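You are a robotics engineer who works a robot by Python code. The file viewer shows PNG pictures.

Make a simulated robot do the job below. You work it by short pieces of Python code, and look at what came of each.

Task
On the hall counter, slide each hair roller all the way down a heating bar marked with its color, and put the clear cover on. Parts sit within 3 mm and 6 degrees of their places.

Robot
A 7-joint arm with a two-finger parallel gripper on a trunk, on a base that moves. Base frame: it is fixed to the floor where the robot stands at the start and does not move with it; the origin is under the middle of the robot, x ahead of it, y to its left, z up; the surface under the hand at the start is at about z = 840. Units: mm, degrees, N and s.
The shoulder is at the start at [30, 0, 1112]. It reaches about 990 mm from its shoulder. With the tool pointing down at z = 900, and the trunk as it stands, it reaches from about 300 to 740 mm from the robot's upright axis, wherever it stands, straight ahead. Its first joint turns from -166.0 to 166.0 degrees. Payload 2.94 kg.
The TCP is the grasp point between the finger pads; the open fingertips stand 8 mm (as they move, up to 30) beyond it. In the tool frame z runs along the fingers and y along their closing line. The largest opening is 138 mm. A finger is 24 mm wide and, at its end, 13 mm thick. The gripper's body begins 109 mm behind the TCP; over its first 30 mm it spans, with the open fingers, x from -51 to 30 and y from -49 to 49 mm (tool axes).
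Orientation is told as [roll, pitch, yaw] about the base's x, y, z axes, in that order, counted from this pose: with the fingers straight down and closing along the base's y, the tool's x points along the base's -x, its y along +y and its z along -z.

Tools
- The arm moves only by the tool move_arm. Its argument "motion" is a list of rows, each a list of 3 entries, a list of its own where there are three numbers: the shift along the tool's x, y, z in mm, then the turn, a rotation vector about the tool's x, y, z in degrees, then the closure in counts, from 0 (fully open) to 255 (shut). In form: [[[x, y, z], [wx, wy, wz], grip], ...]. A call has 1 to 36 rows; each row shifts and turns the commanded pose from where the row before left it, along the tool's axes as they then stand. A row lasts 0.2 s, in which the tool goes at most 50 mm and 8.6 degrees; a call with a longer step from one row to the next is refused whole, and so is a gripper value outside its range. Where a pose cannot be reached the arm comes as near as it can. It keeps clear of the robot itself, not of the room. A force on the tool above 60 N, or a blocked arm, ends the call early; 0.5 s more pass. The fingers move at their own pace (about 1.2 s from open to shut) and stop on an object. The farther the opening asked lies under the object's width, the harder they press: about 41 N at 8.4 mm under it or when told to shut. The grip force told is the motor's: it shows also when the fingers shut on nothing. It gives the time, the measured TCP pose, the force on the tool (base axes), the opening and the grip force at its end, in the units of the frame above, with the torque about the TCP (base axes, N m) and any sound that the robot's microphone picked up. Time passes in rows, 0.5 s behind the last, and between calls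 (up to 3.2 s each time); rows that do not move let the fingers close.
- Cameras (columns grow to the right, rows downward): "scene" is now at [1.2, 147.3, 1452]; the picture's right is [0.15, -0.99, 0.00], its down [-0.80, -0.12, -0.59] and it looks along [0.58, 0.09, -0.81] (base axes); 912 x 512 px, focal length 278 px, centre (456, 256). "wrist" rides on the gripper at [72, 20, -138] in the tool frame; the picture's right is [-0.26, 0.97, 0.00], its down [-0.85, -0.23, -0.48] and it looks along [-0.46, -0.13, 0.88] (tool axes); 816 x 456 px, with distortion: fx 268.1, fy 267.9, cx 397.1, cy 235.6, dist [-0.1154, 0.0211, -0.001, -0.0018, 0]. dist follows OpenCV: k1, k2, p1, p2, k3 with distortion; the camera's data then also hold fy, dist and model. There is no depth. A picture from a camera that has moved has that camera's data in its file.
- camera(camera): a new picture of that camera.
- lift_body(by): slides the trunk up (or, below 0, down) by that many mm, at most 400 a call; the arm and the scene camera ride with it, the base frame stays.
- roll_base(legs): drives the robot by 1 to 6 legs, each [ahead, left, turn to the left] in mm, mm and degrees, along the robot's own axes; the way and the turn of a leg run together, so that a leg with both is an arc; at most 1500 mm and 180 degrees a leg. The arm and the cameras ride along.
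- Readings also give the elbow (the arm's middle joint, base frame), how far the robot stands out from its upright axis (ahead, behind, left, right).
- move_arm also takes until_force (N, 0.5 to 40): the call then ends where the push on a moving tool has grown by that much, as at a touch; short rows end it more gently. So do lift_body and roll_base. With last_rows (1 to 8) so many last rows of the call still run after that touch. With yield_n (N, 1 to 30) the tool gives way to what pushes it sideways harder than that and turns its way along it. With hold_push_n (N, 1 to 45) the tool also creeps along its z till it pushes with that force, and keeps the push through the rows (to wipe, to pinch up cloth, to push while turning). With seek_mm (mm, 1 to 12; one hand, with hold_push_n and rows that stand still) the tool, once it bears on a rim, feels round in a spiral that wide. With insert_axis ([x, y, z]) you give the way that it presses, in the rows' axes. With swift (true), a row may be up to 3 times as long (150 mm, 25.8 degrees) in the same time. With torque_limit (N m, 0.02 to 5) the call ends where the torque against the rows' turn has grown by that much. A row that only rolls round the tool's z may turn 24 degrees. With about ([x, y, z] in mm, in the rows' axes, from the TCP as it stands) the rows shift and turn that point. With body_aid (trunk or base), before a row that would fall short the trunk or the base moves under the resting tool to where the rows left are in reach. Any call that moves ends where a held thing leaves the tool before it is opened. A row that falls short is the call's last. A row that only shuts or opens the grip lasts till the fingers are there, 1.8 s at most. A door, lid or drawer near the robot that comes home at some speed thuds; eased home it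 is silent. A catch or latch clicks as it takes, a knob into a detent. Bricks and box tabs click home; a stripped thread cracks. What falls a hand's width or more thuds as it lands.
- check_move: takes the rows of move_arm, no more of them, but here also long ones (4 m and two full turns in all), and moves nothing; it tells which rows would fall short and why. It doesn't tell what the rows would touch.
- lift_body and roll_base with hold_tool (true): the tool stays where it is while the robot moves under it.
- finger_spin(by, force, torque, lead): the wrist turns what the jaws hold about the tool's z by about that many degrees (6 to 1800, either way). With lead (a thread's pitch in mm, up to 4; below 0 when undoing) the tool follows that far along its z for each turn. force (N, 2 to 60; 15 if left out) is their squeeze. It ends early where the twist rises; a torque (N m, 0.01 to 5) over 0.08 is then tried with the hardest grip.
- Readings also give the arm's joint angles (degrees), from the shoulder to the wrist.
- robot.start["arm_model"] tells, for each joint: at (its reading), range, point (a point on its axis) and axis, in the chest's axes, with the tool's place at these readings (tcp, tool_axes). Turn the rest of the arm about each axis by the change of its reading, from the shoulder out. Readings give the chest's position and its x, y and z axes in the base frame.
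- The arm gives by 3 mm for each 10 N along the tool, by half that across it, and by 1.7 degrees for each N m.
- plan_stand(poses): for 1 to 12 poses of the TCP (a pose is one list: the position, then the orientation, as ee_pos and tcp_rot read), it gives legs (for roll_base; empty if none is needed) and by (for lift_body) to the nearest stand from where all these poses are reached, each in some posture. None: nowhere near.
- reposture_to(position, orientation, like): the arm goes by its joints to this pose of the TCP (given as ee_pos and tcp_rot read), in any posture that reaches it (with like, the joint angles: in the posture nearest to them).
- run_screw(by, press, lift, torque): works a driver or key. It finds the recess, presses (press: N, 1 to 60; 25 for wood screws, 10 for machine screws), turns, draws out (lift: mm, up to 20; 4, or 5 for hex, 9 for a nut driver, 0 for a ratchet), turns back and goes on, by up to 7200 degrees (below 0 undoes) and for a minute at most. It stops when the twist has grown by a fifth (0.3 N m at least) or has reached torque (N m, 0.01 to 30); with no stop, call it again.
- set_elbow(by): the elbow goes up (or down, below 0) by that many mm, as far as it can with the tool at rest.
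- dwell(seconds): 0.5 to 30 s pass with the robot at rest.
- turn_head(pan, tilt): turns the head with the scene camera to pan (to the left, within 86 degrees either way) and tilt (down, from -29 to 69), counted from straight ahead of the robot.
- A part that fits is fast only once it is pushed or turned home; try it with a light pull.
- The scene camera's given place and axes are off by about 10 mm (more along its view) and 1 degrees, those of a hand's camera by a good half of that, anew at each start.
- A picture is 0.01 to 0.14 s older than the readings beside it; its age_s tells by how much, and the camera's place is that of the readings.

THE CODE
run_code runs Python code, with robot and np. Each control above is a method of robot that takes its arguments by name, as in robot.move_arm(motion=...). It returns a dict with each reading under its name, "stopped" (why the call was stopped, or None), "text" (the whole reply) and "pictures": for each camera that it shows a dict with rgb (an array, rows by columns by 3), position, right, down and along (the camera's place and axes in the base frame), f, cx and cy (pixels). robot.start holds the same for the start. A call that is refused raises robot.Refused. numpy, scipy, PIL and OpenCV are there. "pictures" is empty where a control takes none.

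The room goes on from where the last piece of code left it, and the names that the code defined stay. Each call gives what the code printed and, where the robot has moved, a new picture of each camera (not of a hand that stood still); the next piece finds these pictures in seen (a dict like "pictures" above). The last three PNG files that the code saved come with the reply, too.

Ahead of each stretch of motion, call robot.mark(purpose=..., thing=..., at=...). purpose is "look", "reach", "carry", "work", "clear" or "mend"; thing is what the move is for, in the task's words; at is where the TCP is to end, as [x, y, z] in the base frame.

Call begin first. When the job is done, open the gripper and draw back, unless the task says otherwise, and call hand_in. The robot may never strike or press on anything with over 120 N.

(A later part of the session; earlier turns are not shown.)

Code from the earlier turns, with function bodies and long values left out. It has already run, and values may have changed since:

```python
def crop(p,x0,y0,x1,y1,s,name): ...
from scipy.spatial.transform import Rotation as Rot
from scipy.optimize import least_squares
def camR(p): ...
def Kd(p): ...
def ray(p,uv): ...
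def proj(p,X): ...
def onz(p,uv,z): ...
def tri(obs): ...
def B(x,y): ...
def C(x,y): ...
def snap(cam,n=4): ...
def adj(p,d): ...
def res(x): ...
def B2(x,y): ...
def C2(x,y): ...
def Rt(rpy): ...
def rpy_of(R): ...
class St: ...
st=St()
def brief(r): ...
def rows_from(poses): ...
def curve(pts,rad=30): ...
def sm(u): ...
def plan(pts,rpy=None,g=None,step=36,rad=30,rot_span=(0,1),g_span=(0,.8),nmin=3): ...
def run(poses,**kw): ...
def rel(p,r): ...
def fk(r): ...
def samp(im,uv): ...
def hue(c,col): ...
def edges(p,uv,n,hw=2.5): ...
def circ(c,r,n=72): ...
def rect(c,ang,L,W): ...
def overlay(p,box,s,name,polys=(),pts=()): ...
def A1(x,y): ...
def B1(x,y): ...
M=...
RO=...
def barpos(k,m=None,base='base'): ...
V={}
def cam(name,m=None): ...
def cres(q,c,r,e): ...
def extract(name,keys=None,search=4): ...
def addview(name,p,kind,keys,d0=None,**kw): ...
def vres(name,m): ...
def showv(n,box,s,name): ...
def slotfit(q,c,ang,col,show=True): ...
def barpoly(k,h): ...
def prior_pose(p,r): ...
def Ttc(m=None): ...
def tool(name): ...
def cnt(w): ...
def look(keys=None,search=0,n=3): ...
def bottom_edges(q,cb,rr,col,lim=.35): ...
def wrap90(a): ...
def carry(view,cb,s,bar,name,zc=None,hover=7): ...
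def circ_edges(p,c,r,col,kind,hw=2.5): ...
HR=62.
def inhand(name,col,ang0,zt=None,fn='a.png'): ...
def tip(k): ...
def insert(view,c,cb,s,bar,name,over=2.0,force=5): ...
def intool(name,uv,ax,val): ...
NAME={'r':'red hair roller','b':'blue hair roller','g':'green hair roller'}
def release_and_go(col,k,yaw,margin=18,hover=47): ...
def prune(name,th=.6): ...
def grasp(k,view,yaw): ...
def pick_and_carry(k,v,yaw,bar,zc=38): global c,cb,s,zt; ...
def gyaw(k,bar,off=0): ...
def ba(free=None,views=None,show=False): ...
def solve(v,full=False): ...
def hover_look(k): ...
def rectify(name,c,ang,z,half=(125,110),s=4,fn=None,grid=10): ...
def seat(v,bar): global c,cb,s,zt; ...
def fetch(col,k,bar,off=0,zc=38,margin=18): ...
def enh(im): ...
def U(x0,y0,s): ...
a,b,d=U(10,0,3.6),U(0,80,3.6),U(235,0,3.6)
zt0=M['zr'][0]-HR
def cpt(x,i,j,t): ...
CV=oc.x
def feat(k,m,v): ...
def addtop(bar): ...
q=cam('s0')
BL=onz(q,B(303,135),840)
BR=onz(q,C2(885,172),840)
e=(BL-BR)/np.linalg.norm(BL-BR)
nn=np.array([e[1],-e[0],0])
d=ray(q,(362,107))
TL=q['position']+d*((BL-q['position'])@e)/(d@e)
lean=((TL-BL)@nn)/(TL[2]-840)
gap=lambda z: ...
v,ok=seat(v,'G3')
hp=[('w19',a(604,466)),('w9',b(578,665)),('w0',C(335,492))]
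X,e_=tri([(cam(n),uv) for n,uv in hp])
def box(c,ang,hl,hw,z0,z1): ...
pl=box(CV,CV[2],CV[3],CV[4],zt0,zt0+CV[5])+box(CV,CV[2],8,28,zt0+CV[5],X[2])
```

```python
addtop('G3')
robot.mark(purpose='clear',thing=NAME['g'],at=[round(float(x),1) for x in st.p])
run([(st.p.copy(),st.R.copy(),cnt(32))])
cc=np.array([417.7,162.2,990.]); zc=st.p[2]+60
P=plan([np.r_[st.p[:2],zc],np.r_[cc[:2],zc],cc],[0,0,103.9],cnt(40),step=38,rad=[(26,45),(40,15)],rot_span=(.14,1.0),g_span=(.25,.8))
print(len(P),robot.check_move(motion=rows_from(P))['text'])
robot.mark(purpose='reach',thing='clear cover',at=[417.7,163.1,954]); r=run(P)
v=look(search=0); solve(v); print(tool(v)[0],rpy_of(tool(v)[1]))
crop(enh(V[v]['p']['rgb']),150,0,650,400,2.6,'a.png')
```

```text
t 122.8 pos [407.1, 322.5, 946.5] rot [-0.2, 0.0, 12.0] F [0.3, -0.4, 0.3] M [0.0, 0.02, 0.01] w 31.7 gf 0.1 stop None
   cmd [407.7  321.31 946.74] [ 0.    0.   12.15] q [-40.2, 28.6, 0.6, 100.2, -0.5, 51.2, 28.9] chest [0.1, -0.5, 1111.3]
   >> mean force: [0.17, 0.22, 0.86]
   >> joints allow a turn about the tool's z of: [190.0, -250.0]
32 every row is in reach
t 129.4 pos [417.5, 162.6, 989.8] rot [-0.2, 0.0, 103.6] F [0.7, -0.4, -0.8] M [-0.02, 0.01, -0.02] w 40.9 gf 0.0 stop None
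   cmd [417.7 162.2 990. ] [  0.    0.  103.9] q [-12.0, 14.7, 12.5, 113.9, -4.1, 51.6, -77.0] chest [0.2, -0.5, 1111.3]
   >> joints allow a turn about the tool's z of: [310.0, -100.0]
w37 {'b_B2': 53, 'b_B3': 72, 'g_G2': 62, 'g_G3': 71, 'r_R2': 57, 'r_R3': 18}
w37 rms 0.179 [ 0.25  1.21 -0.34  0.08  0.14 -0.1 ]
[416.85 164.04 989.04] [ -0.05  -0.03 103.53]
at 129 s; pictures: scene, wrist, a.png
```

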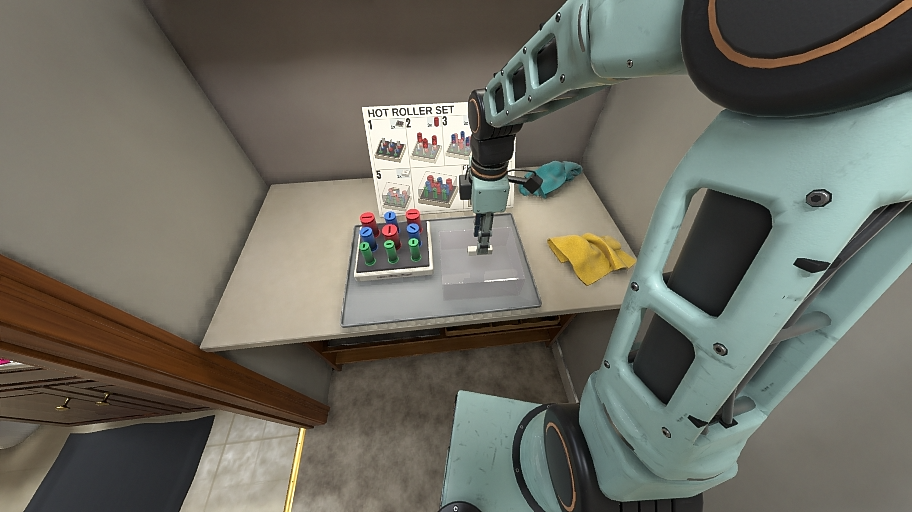

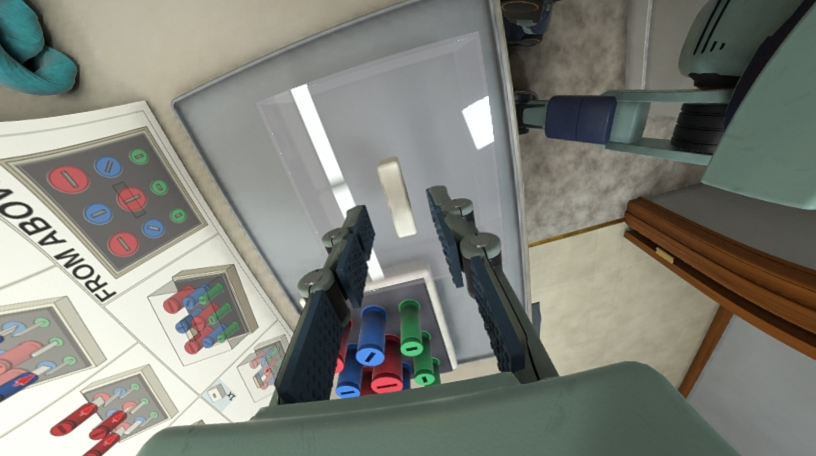

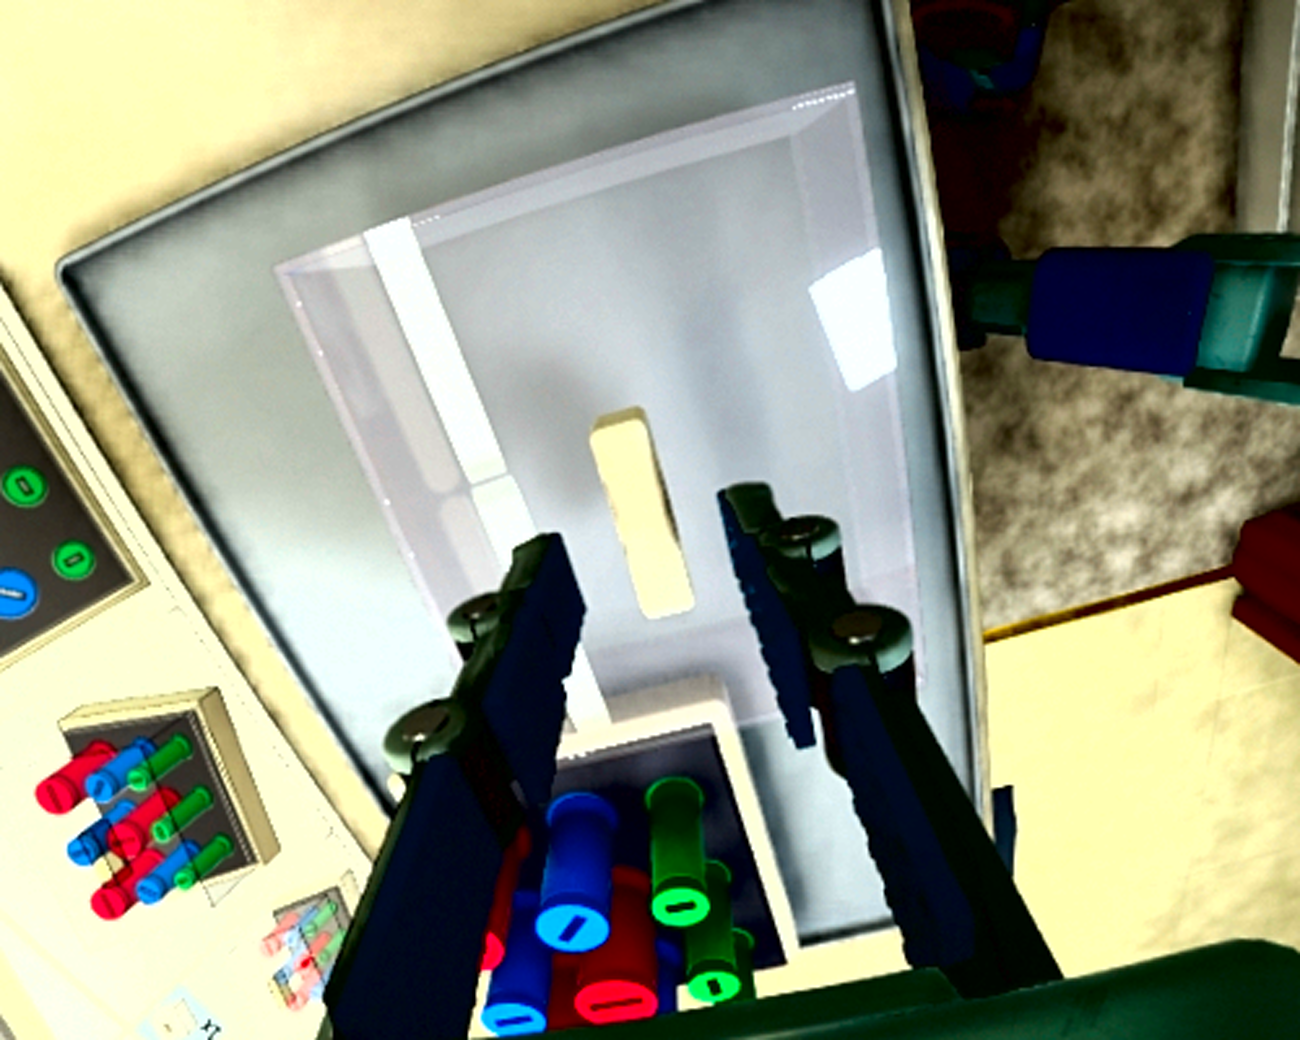

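```python
def line_edges(q,A,Bp,inside,n=40,hw=2.5,minc=5):
    X=A+np.linspace(.06,.94,n)[:,None]*(Bp-A); cc=(X-q['position'])@camR(q); keep=(cc[:,2]>0)&(np.hypot(cc[:,0],cc[:,1])<1.9*cc[:,2]); X=X[keep]
    if len(X)==0: return np.zeros((0,2)),np.zeros((0,3)),np.zeros((0,3))
    uv=proj(q,X); tg=proj(q,X+(Bp-A)*.001)-uv; nr=np.c_[tg[:,1],-tg[:,0]]; nr/=np.linalg.norm(nr,axis=1,keepdims=True)
    nr*=np.sign((nr*(uv-proj(q,X+(inside-X)*.02))).sum(1))[:,None]
    t=np.linspace(-hw-2,hw+2,int((hw+2)*8)+1); tgn=np.c_[-nr[:,1],nr[:,0]]
    pr=np.mean([samp(q['f32'],uv[:,None]+t[None,:,None]*nr[:,None]+k*tgn[:,None]) for k in(-1.5,-.5,.5,1.5)],0)
    g=np.linalg.norm(pr[:,6:]-pr[:,:-6],axis=2); tm=t[3:-3]; g[:,np.abs(tm)>hw]=0; j=g.argmax(1); i=np.arange(len(j)); j=np.clip(j,1,g.shape[1]-2)
    den=g[i,j-1]-2*g[i,j]+g[i,j+1]; off=tm[j]+.25*np.where(den<0,.5*(g[i,j-1]-g[i,j+1])/np.minimum(den,-1e-6),0)
    e=uv+off[:,None]*nr; H,W=q['f32'].shape[:2]; ok=(g[i,j]>minc)&(np.abs(off)<hw-.3)&(e[:,0]>5)&(e[:,0]<W-6)&(e[:,1]>5)&(e[:,1]<H-6)
    return e[ok],samp(q['f32'],e-1.5*nr)[ok],samp(q['f32'],e+1.5*nr)[ok]
def lres(q,A,Bp,e):
    n=np.cross(A-q['position'],Bp-q['position']); n/=np.linalg.norm(n); return np.atleast_2d(ray(q,e))@n*268
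SIDES=[((1,-1),(1,1),(1,0)),((1,1),(-1,1),(0,1)),((-1,1),(-1,-1),(-1,0)),((-1,-1),(1,-1),(0,-1))]
def cover_obs(n,P3,hw=2.5):
    q=cam(n); out=[]
    for a_,b_,m_ in SIDES:
        mid=P3(*m_,0); nr=mid-P3(0,0,0); nr/=np.linalg.norm(nr); dd=(q['position']-mid)@nr
        if abs(dd)<8: continue
        t=0 if dd>0 else 1
        e,ci,co=line_edges(q,P3(*a_,t),P3(*b_,t),P3(0,0,t),hw=hw)
        d=ci-co; ok=(co.min(1)>70)&((d[:,0]+d[:,2]-2*d[:,1])>0)&(d[:,2]>0)&(np.linalg.norm(d,axis=1)<70)
        if ok.sum()>=6: out.append((n,a_,b_,t,e[ok]))
    return out
vs=['w1','w2','w3','w7','w9','w15','w19','w27','w31','w35','w36',v]
for it in range(2):
    OBS=sum([cover_obs(n,lambda i,j,t:cpt(CV,i,j,t),hw=3.5 if it==0 else 2) for n in vs],[]); cs={n:cam(n) for n in vs}
    oc=least_squares(lambda x:np.concatenate([lres(cs[n],cpt(x,*a_,t),cpt(x,*b_,t),e) for n,a_,b_,t,e in OBS]),CV,loss='cauchy',f_scale=.3); CV=oc.x; print(CV,np.median(np.abs(oc.fun)),len(oc.fun))
OV=[o_ for o_ in OBS if o_[0]==v]
o2=least_squares(lambda y:np.concatenate([lres(cs[n],cpt(np.r_[y,CV[3:]],*a_,t),cpt(np.r_[y,CV[3:]],*b_,t),e) for n,a_,b_,t,e in OV]),CV[:3],loss='cauchy',f_scale=.3); print('this view',o2.x,[len(o_[4]) for o_ in OV])
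overlay(cam(v),(230,10,530,310),4,'a.png',box(o2.x,o2.x[2],CV[3],CV[4],zt0,zt0+CV[5])+box(o2.x,o2.x[2],8,28,zt0+CV[5],zt0+CV[5]+18),[o_[4] for o_ in OV])
# deck outline
DK=np.array([440,392.5,15.66,76,90.,0])
def dpt(x,i,j,dz=0): p=cpt(x,i,j,0); p[2]=M['zd'][0]-dz; return p
DO=[]
for n in ['w3','w4','w7','w8','w11','w12','w15','w16','w19','w20','w23','w27','w31','w35']:
    q=cam(n)
    for a_,b_,m_ in SIDES:
        mid=dpt(DK,*m_); nr=mid-dpt(DK,0,0); nr/=np.linalg.norm(nr); dd=(q['position']-mid)@nr
        e,ci,co=line_edges(q,dpt(DK,*a_),dpt(DK,*b_),dpt(DK,0,0),hw=3.5,minc=40); ok=(co.min(1)>130)&(ci.max(1)<130)&(np.ptp(ci,axis=1)<22)
        if ok.sum()>8:
            X=onz(q,e[ok],M['zd'][0]); DO.append((m_,round(dd/(q['position'][2]-M['zd'][0]),2),round(float(np.median((X-barpos('R2'))@nr)),2)))
for m_ in [s_[2] for s_ in SIDES]: print(m_,sorted([(float(a_),b_) for mm,a_,b_ in DO if mm==m_]))
```

```text
[417.45 163.31  13.97  81.1   94.49  76.42] 0.12183103845684262 585
[417.44 163.33  13.98  81.03  94.48  76.67] 0.12371969036938867 665
this view [417.52 163.34  13.8 ] [21, 6, 33, 37]
(1, 0) [(-0.77, 79.16), (-0.75, 79.16), (-0.59, 79.76), (-0.51, 80.2), (-0.5, 80.2), (-0.39, 80.46), (-0.39, 80.53)]
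(0, 1) [(-0.69, 89.79), (-0.65, 89.96), (-0.53, 90.16), (-0.5, 90.27), (-0.48, 90.28), (-0.36, 90.62), (-0.29, 90.64), (-0.28, 90.68), (-0.28, 90.79), (-0.08, 91.17), (-0.07, 91.17), (-0.06, 91.18), (-0.06, 91.2), (-0.05, 91.31)]
(-1, 0) [(-0.25, 72.75), (-0.25, 72.75), (-0.2, 72.84), (-0.2, 72.85), (-0.19, 72.85), (-0.01, 73.29), (-0.0, 73.31), (-0.0, 73.32), (-0.0, 73.32), (0.0, 73.34), (0.01, 73.35), (0.17, 74.58), (0.17, 74.62), (0.18, 74.73)]
(0, -1) [(-0.82, 89.29), (-0.82, 89.32), (-0.64, 89.75), (-0.64, 89.8), (-0.64, 89.83), (-0.54, 90.25), (-0.42, 90.42), (-0.42, 90.47), (-0.41, 90.51), (-0.24, 90.82), (-0.22, 90.93), (-0.21, 90.91), (-0.19, 90.98), (-0.17, 91.03)]
at 129 s; pictures: a.png
```

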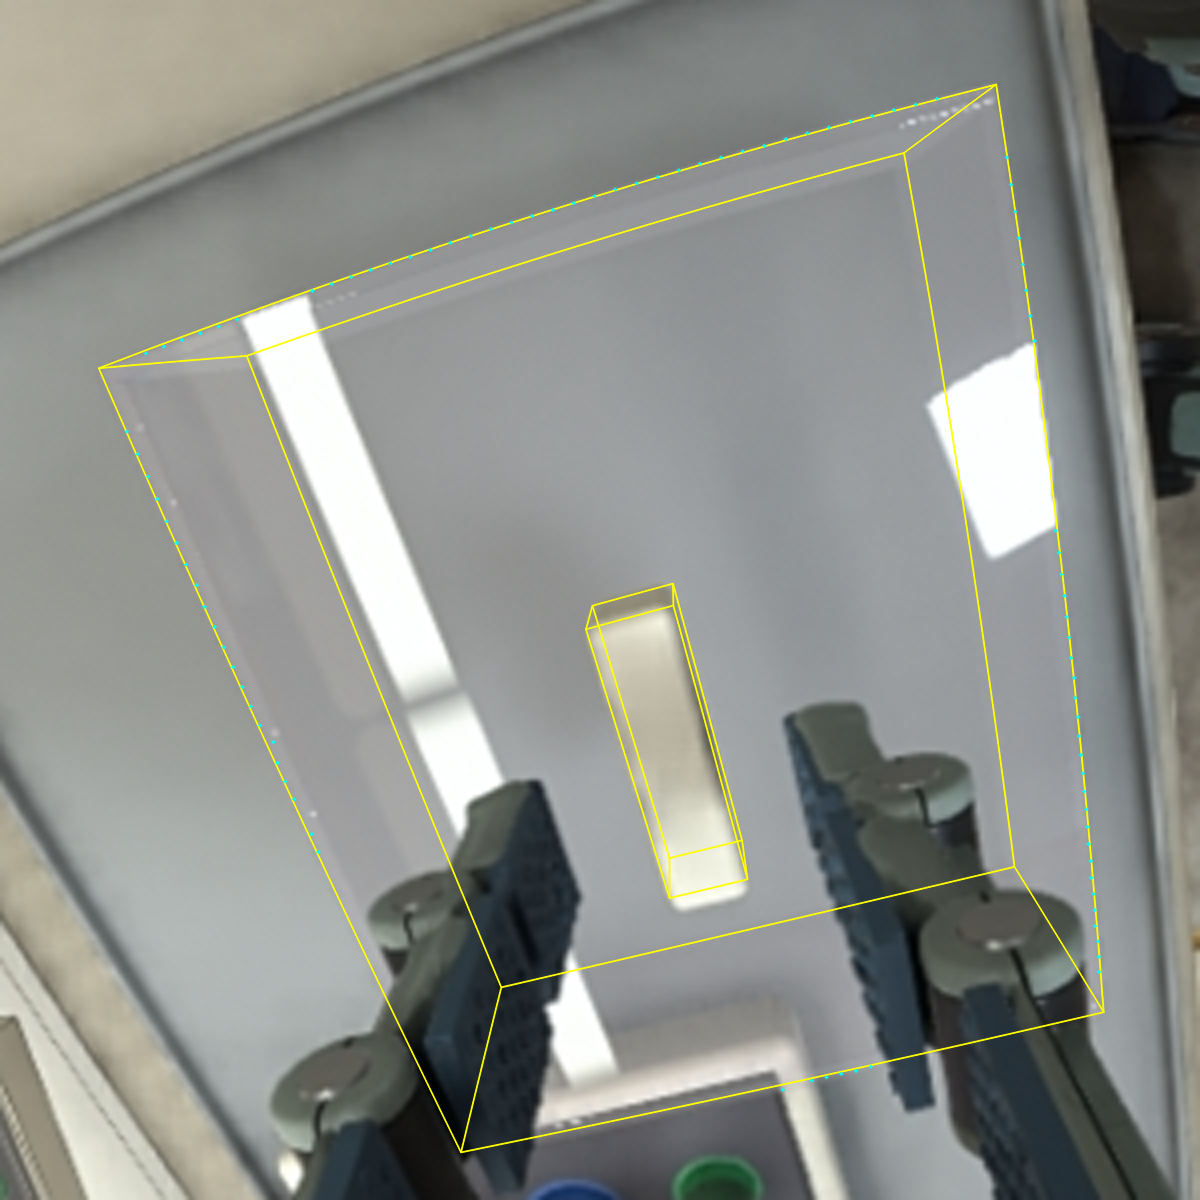

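```python
tp,Rw=tool(v); tgt=np.r_[417.5,163.35,954.3]; cc=st.p+tgt-tp; dy=103.85-rpy_of(Rw)[2]; print(tgt-tp,dy)
P=plan([cc+[0,0,20],cc],rpy_of(st.R)+[0,0,dy],None,step=14,rad=8); P+=[(P[-1][0],P[-1][1],cnt(6))]
robot.mark(purpose='reach',thing='clear cover',at=[round(float(x),1) for x in tgt]); r=run(P)
v=look(); solve(v); tp,Rw=tool(v); print(tp,rpy_of(Rw))
def cpose(y):
    R=Rot.from_euler('xyz',y[3:],degrees=True).as_matrix()
    return lambda i,j,t: y[:3]+R@np.array([i*CV[3],j*CV[4],(t-1)*CV[5]])
def coverfit(n,y0,sig=(2,2,.5,.15,.15,1),fn='a.png'):
    y=y0.copy(); q=cam(n)
    for it in range(2):
        O=cover_obs(n,cpose(y),hw=3 if it==0 else 2)
        o=least_squares(lambda y:np.concatenate([lres(q,cpose(y)(*a_,t),cpose(y)(*b_,t),e) for _,a_,b_,t,e in O]+[.5*(y-y0)/sig]),y,loss='soft_l1',f_scale=.3); y=o.x
    print('cover',y,[len(o_[4]) for o_ in O],np.median(np.abs(o.fun)).round(2))
    P3=cpose(y); seg=lambda p,q:np.r_[np.linspace(p,q,15),np.linspace(q,p,15)]
    overlay(q,(200,0,580,340),3.4,fn,[seg(P3(*a_,t),P3(*b_,t)) for a_,b_,_ in SIDES for t in(0,1)],[o_[4] for o_ in O]); return y
yc=coverfit(v,np.r_[CV[:2],zt0+CV[5],0,0,CV[2]])
CT=(Rw.T@(yc[:3]-tp),Rw.T@Rot.from_euler('xyz',yc[3:],degrees=True).as_matrix()); print('in tool',CT[0],yc[5]-rpy_of(Rw)[2])
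```

```text
[  0.65  -0.69 -34.74] 0.31981829130504025
t 131.2 pos [418.3, 164.0, 954.7] rot [-0.2, 0.2, 104.1] F [-0.8, 0.3, 0.6] M [0.04, 0.08, 0.05] w 15.8 gf 39.8 stop None
   cmd [418.35 161.51 955.26] [  0.     0.   104.22] q [-12.3, 18.2, 12.2, 115.8, -5.4, 46.2, -76.4] chest [0.2, -0.5, 1111.3]
   >> joints allow a turn about the tool's z of: [310.0, -140.0]
w38 {'b_B3': 62, 'g_G3': 70}
w38 rms 0.166 [-0.23  1.34 -0.36 -0.04  0.21 -0.05]
[418.05 164.74 954.03] [ -0.     0.12 104.01]
cover [417.73 163.83 918.47  -0.15   0.05  13.88] [23, 34, 37] 0.11
in tool [ 0.74  0.53 35.56] -90.13066313914966
at 131 s; pictures: scene, wrist, a.png
```

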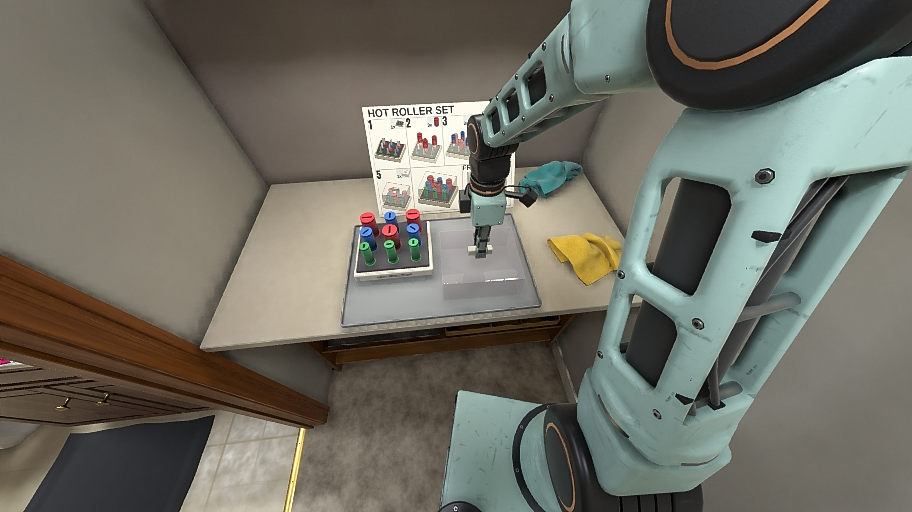

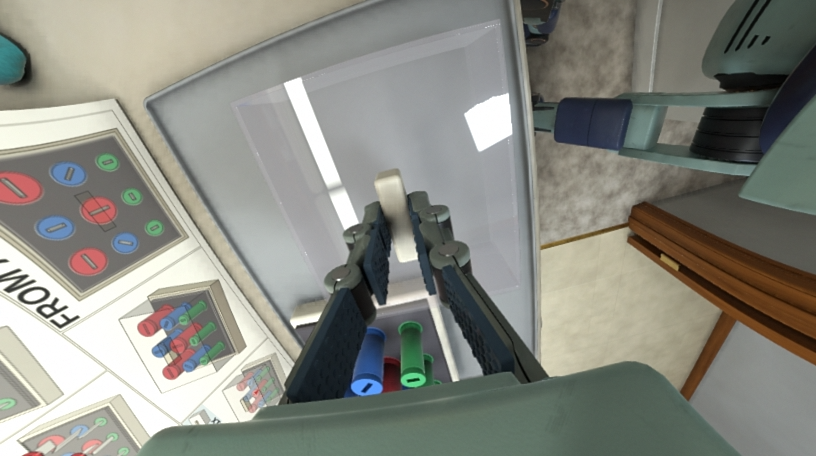

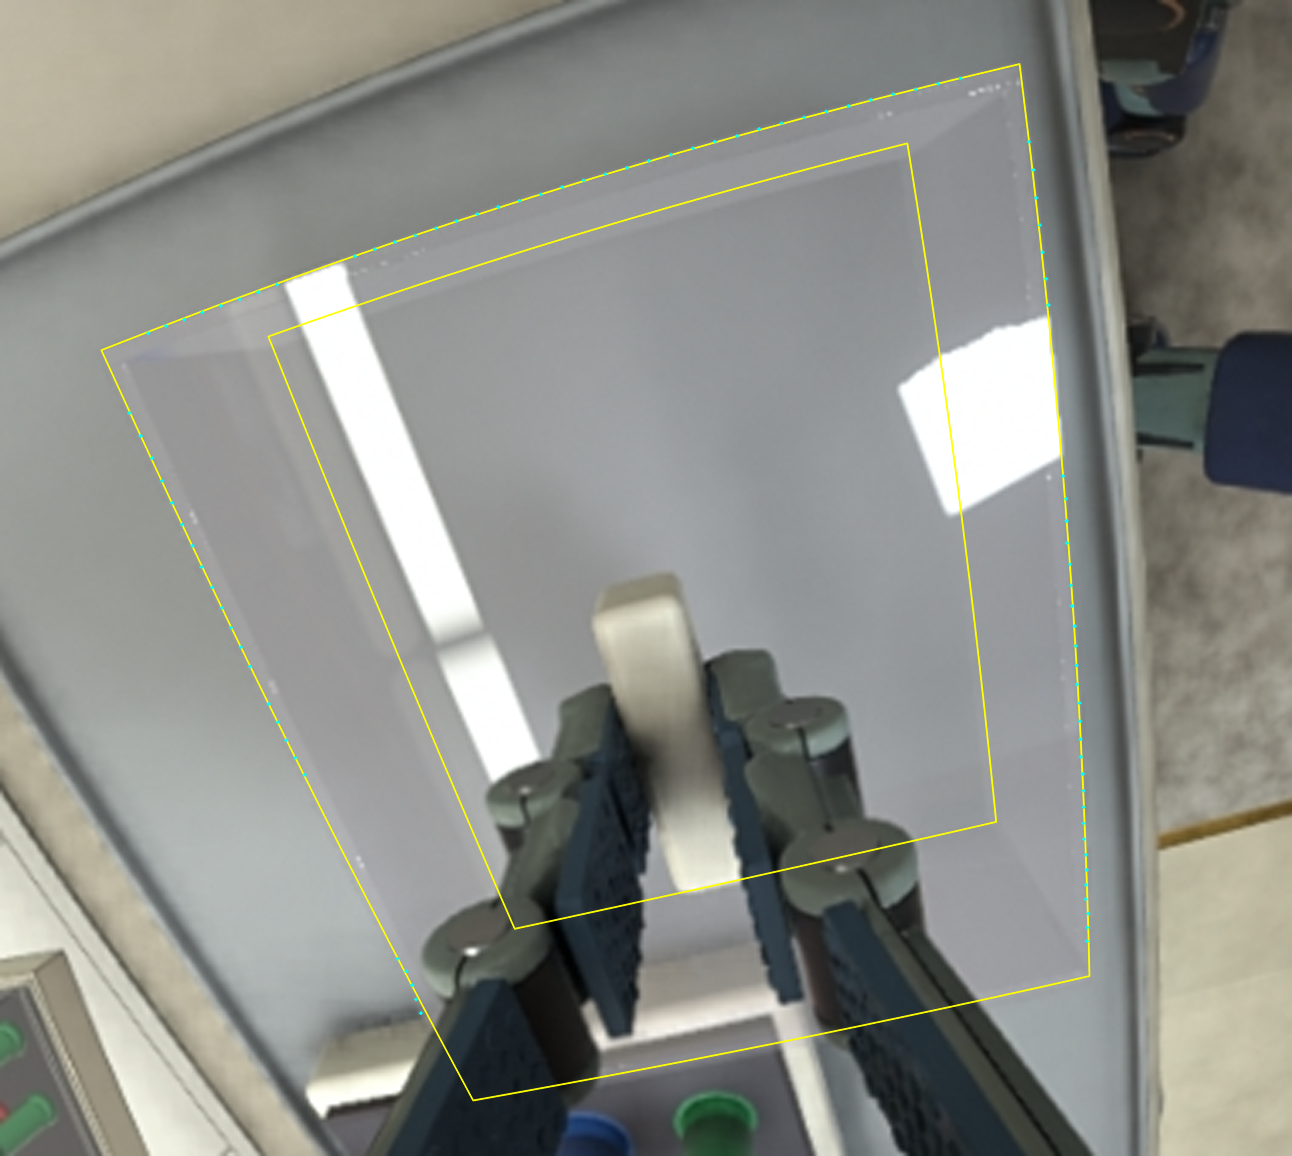

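```python
ang=M['base'][2]; ub=np.array([np.cos(np.radians(ang)),np.sin(np.radians(ang)),0]); DC=barpos('R2')+4.05*ub
bot=cpose(yc)(0,0,0); sh=DC+[0,0,10]-bot; cc=st.p+sh; zc=st.p[2]+134; dy=ang-yc[5]
P=plan([np.r_[st.p[:2],zc],np.r_[cc[:2],zc],cc],rpy_of(st.R)+[0,0,dy],None,step=32,rad=[(34,45),(40,22)],rot_span=(.25,.8))
ck=robot.check_move(motion=rows_from(P))['text']; print(DC,sh,dy,len(P),ck); assert 'every row' in ck
robot.mark(purpose='carry',thing='clear cover',at=[round(float(x),1) for x in tp+sh-[0,0,18]]); r=run(P)
v=look(search=0,n=4); solve(v); tp,Rw=tool(v); print(tp,rpy_of(Rw))
y0=np.r_[tp+Rw@CT[0],Rot.from_matrix(Rw@CT[1]).as_euler('xyz',degrees=True)]; print('predicted',y0)
yc=coverfit(v,y0,sig=(1,1,.5,.4,.3,.5)); print('bottom - deck centre',cpose(yc)(0,0,0)-DC,yc[5]-ang)
```

```text
[439.94 392.52 882.07] [ 22.22 228.9   50.27] 1.783567577959614 21 every row is in reach
t 135.7 pos [440.4, 392.9, 1003.7] rot [-0.2, 0.0, 105.9] F [-0.3, -0.1, -2.3] M [0.0, -0.01, -0.03] w 15.8 gf 39.0 stop None
   cmd [ 440.57  390.41 1005.53] [  0.   0. 106.] q [-31.7, 35.8, 18.6, 79.3, -11.8, 66.6, -54.1] chest [0.3, -0.4, 1111.3]
   >> joints allow a turn about the tool's z of: [270.0, -140.0]
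w39 {}
numpy/_core/fromnumeric.py:3860: RuntimeWarning: Mean of empty slice.
  return _methods._mean(a, axis=axis, dtype=dtype,
numpy/_core/_methods.py:144: RuntimeWarning: invalid value encountered in scalar divide
  ret = ret.dtype.type(ret / rcount)
w39 rms nan [0. 0. 0. 0. 0. 0.]
[ 440.79  392.52 1004.76] [ -0.19   0.03 105.82]
predicted [440.59 391.68 969.2   -0.06  -0.13  15.69]
cover [440.73 391.47 968.84   0.89   0.14  15.62] [35, 17, 31, 36] 0.18
bottom - deck centre [ 0.29  0.04 10.11] -0.04273881154297854
at 136 s; pictures: scene, wrist, a.png
```

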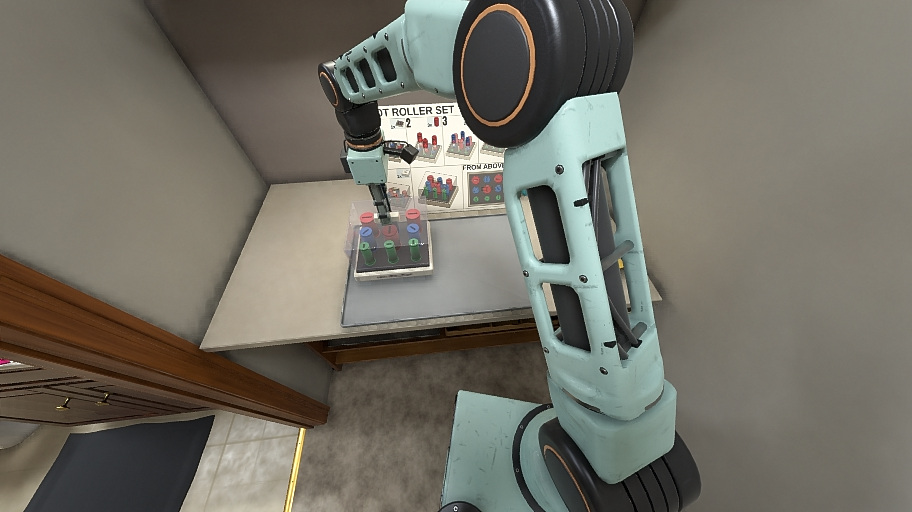

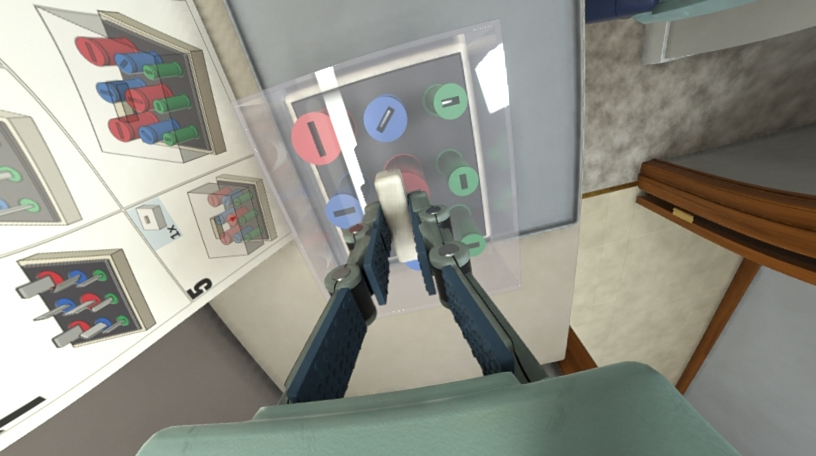

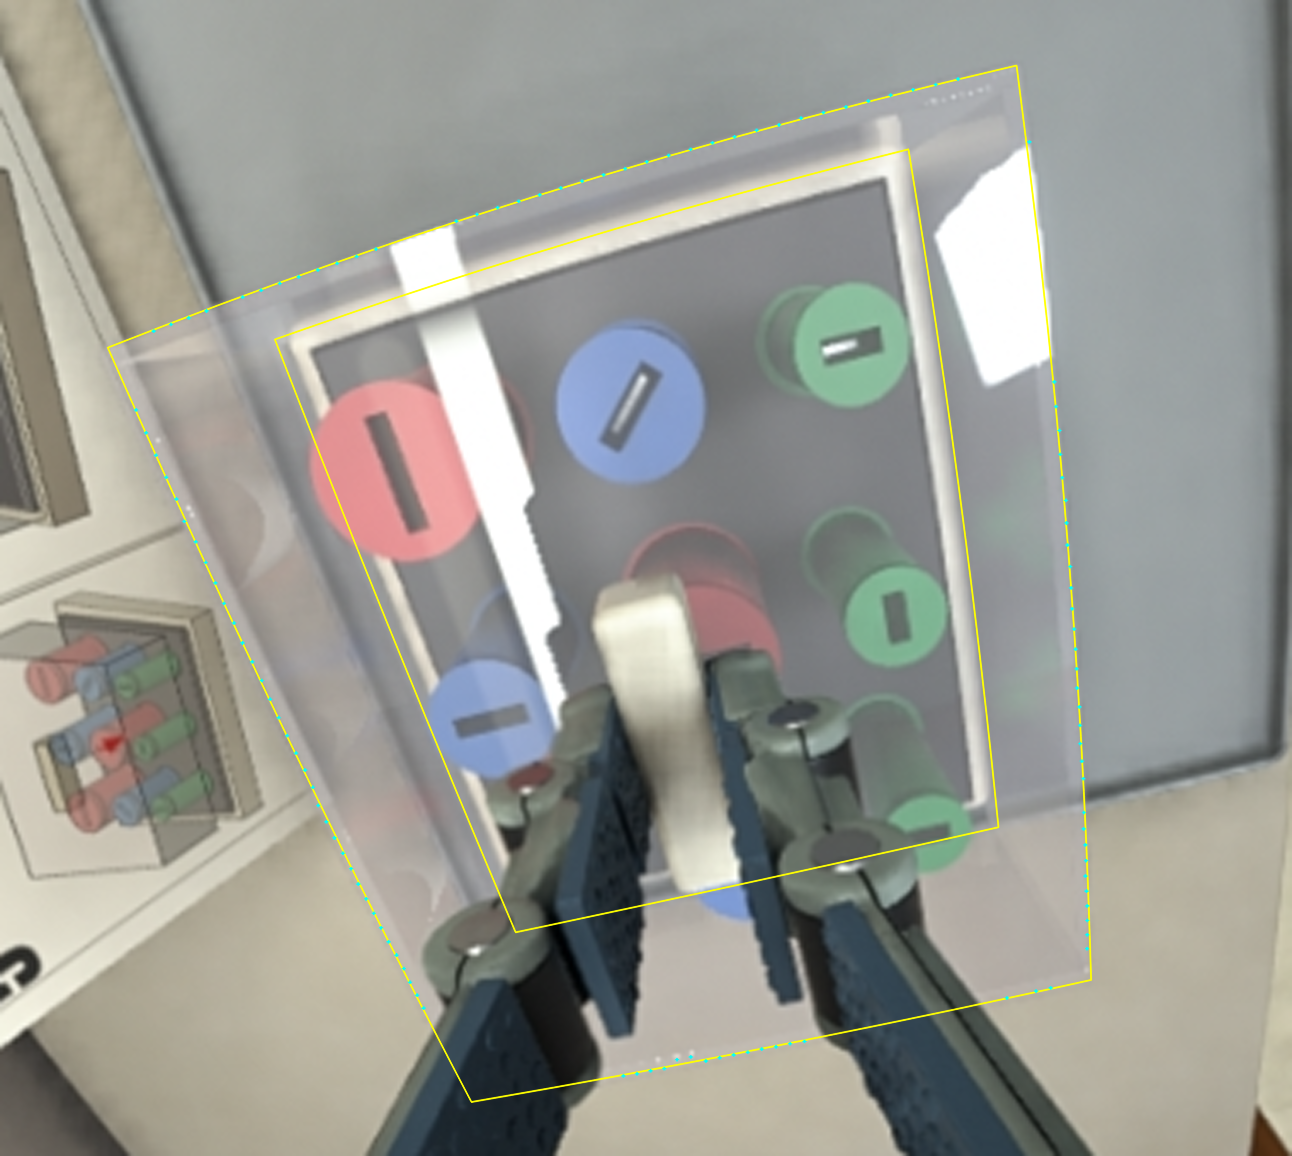

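```python
def dehaze_extract(n,veil=85):
    p=V[n]['p']; raw=p['f32']; p['f32']=np.clip(raw-veil,0,255)*1.4; extract(n,search=1); p['f32']=raw
dehaze_extract(v); solve(v); tp,Rw=tool(v); print(tp,rpy_of(Rw))
for k in RO:
    if k[1]=='_': print(k,M[k]-barpos(k[2:])-[0,0,HR])
def deck_check(n):
    q=cam(n)
    for (a_,b_,m_),nom in zip(SIDES,(81.4,91.35,73.3,91.35)):
        mid=dpt(DK,*m_); nr=mid-dpt(DK,0,0); nr/=np.linalg.norm(nr)
        e,ci,co=line_edges(q,dpt(DK,*a_),dpt(DK,*b_),dpt(DK,0,0),n=80,hw=3.5,minc=40); ok=(co.min(1)>165)&(co.min(1)<245)&(ci.max(1)<165)&(np.ptp(ci,axis=1)<22)
        if ok.sum()>4:
            X=onz(q,e[ok],M['zd'][0]-2.3); dd=(X-barpos('R2'))@nr-nom; print('deck side',m_,ok.sum(),np.percentile(dd,[25,50,75]))
deck_check(v)
y0=np.r_[tp+Rw@CT[0],Rot.from_matrix(Rw@CT[1]).as_euler('xyz',degrees=True)]; print('rigid',y0,cpose(y0)(0,0,0)-DC)
_co=cover_obs
def cover_obs(n,P3,hw=2.5): return [o_ for o_ in _co(n,P3,hw) if o_[1]!=(1,1)]
yc=coverfit(v,y0,sig=(1,1,.3,.15,.15,.5)); print('bottom - deck centre',cpose(yc)(0,0,0)-DC,yc[5]-ang)
crop(np.hstack([V[n]['p']['rgb'][155:275,355:440] for n in('w38',v)]),0,0,170,120,7,'b.png')
```

```text
w39 {'b_B2': 43, 'b_B3': 70, 'g_G1': 46, 'g_G2': 62, 'g_G3': 61, 'r_R2': 16, 'r_R3': 50}
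w39 rms 0.159 [ 0.62 -0.52 -0.12  0.02  0.18 -0.07]
[ 441.09  392.05 1004.68] [ -0.02  -0.03 105.75]
r_R3 [ 0.01 -0.43 -0.15]
r_R2 [-0.38 -0.61 -0.09]
r_R1 [-0.43  0.35 -0.39]
b_B1 [ 0.42 -0.22 -0.19]
b_B3 [-0.69 -0.05 -0.09]
b_B2 [-0.02  0.15 -0.25]
g_G1 [ 0.47  0.25 -0.07]
g_G2 [-0.01 -0.44  0.09]
g_G3 [-0.39 -0.41  0.26]
deck side (1, 0) 34 [-0.04  0.03  0.65]
deck side (0, 1) 5 [-0.08 -0.07  0.06]
deck side (-1, 0) 70 [0.02 0.07 0.13]
deck side (0, -1) 79 [-0.31 -0.29 -0.25]
rigid [440.78 391.22 969.11   0.01   0.03  15.62] [ 0.8  -1.3  10.37]
cover [440.87 391.05 968.65   0.58   0.31  15.5 ] [35, 31, 36] 0.18
bottom - deck centre [ 0.33 -0.84  9.91] -0.1606395587519156
at 136 s; pictures: a.png, b.png
```

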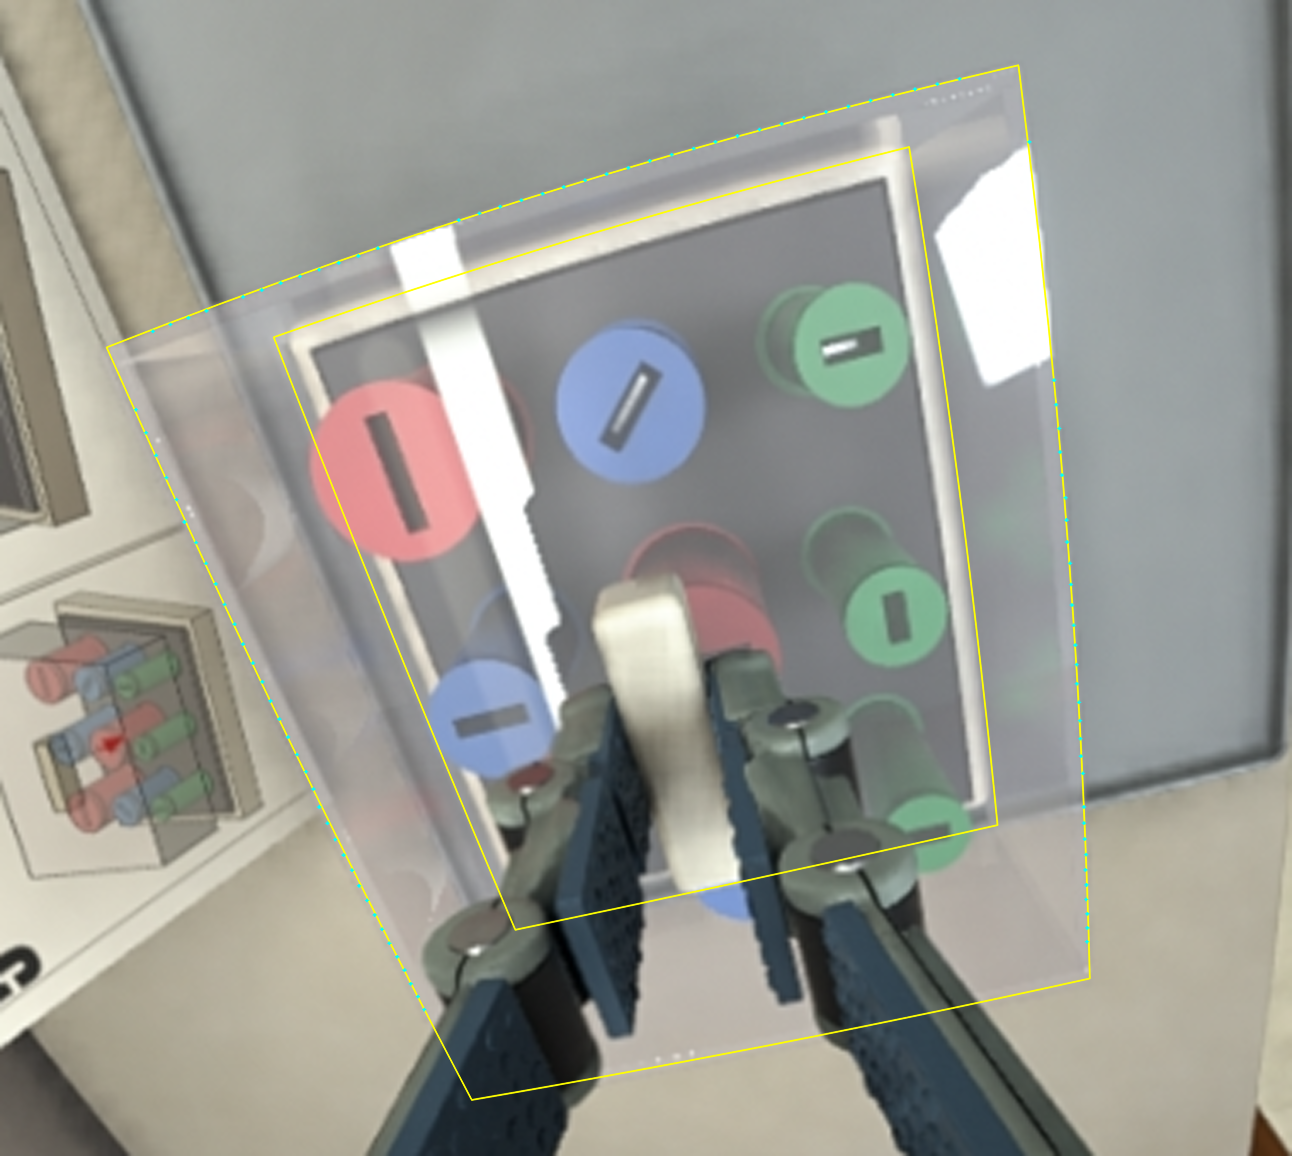

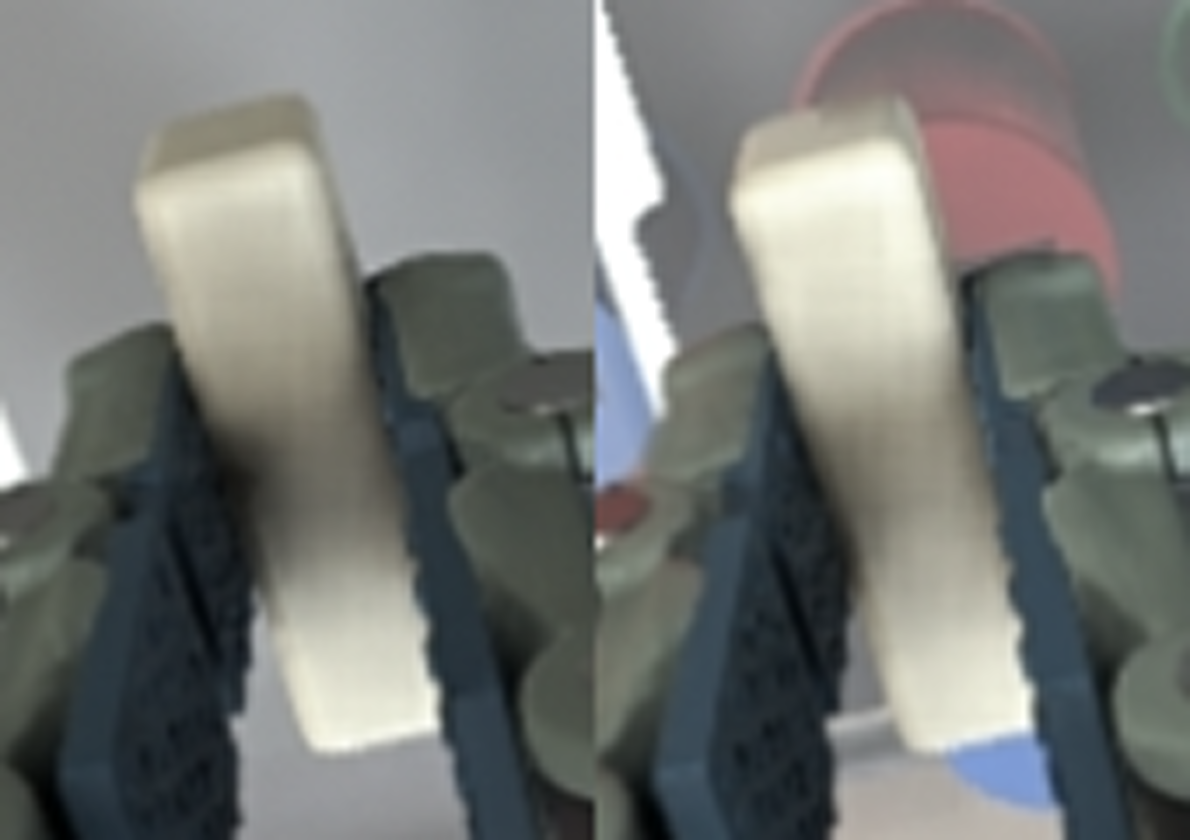

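```python
lat=np.array([-.6,1.2]); zs=np.cumsum([2,3,3,2.5,2,2,2,1.5,1.2,1,.8,.6])
P=[(st.p+np.r_[lat*min(1,.6*(i+1)),-z],Rot.from_euler('z',.08,degrees=True).as_matrix()@st.R,st.g) for i,z in enumerate(zs)]
robot.mark(purpose='carry',thing='clear cover',at=[440.5,393.2,986.5]); r=run(P,until_force=9); print(fk(r))
v=look(search=0,n=4); dehaze_extract(v); solve(v); tp,Rw=tool(v); print(tp,rpy_of(Rw)); deck_check(v)
y0=np.r_[tp+Rw@CT[0],Rot.from_matrix(Rw@CT[1]).as_euler('xyz',degrees=True)]; print('rigid',y0,cpose(y0)(0,0,0)-DC)
yc=coverfit(v,y0,sig=(1,1,.3,.15,.15,.5)); print('bottom - deck centre',cpose(yc)(0,0,0)-DC,yc[5]-ang)
s2,_=snap('scene',4); crop(s2,340,195,445,290,11,'b.png')
```

```text
t 138.3 pos [438.4, 393.1, 986.6] rot [-0.2, 0.1, 105.9] F [0.1, 0.1, 5.8] M [-0.12, 0.07, 0.01] w 15.8 gf 39.3 stop None
   cmd [439.97 391.61 983.93] [  0.     0.   106.08] q [-32.0, 37.0, 18.4, 80.6, -12.3, 64.2, -53.6] chest [-0.1, -0.8, 1111.4]
   >> joints allow a turn about the tool's z of: [270.0, -140.0]
(array([438.66, 393.46, 985.91]), array([ -0.18,   0.02, 105.86]))
w40 {}
w40 {'b_B1': 24, 'b_B2': 45, 'b_B3': 69, 'g_G1': 47, 'g_G2': 65, 'g_G3': 67, 'r_R3': 70}
w40 rms 0.149 [ 1.32  0.26 -0.11  0.03  0.17 -0.12]
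[439.93 393.28 985.98] [ -0.01   0.04 105.75]
deck side (1, 0) 32 [-0.13 -0.1  -0.06]
deck side (-1, 0) 65 [0.07 0.15 0.23]
deck side (0, -1) 72 [-0.26 -0.22 -0.19]
rigid [439.63 392.41 950.42  -0.07   0.04  15.62] [-0.33 -0.21 -8.32]
cover [439.77 392.49 950.61  -0.11   0.04  15.68] [25, 32, 36] 0.11
bottom - deck centre [-0.18 -0.19 -8.13] 0.022421046476299722
at 138 s; pictures: scene, wrist, a.png, b.png
```

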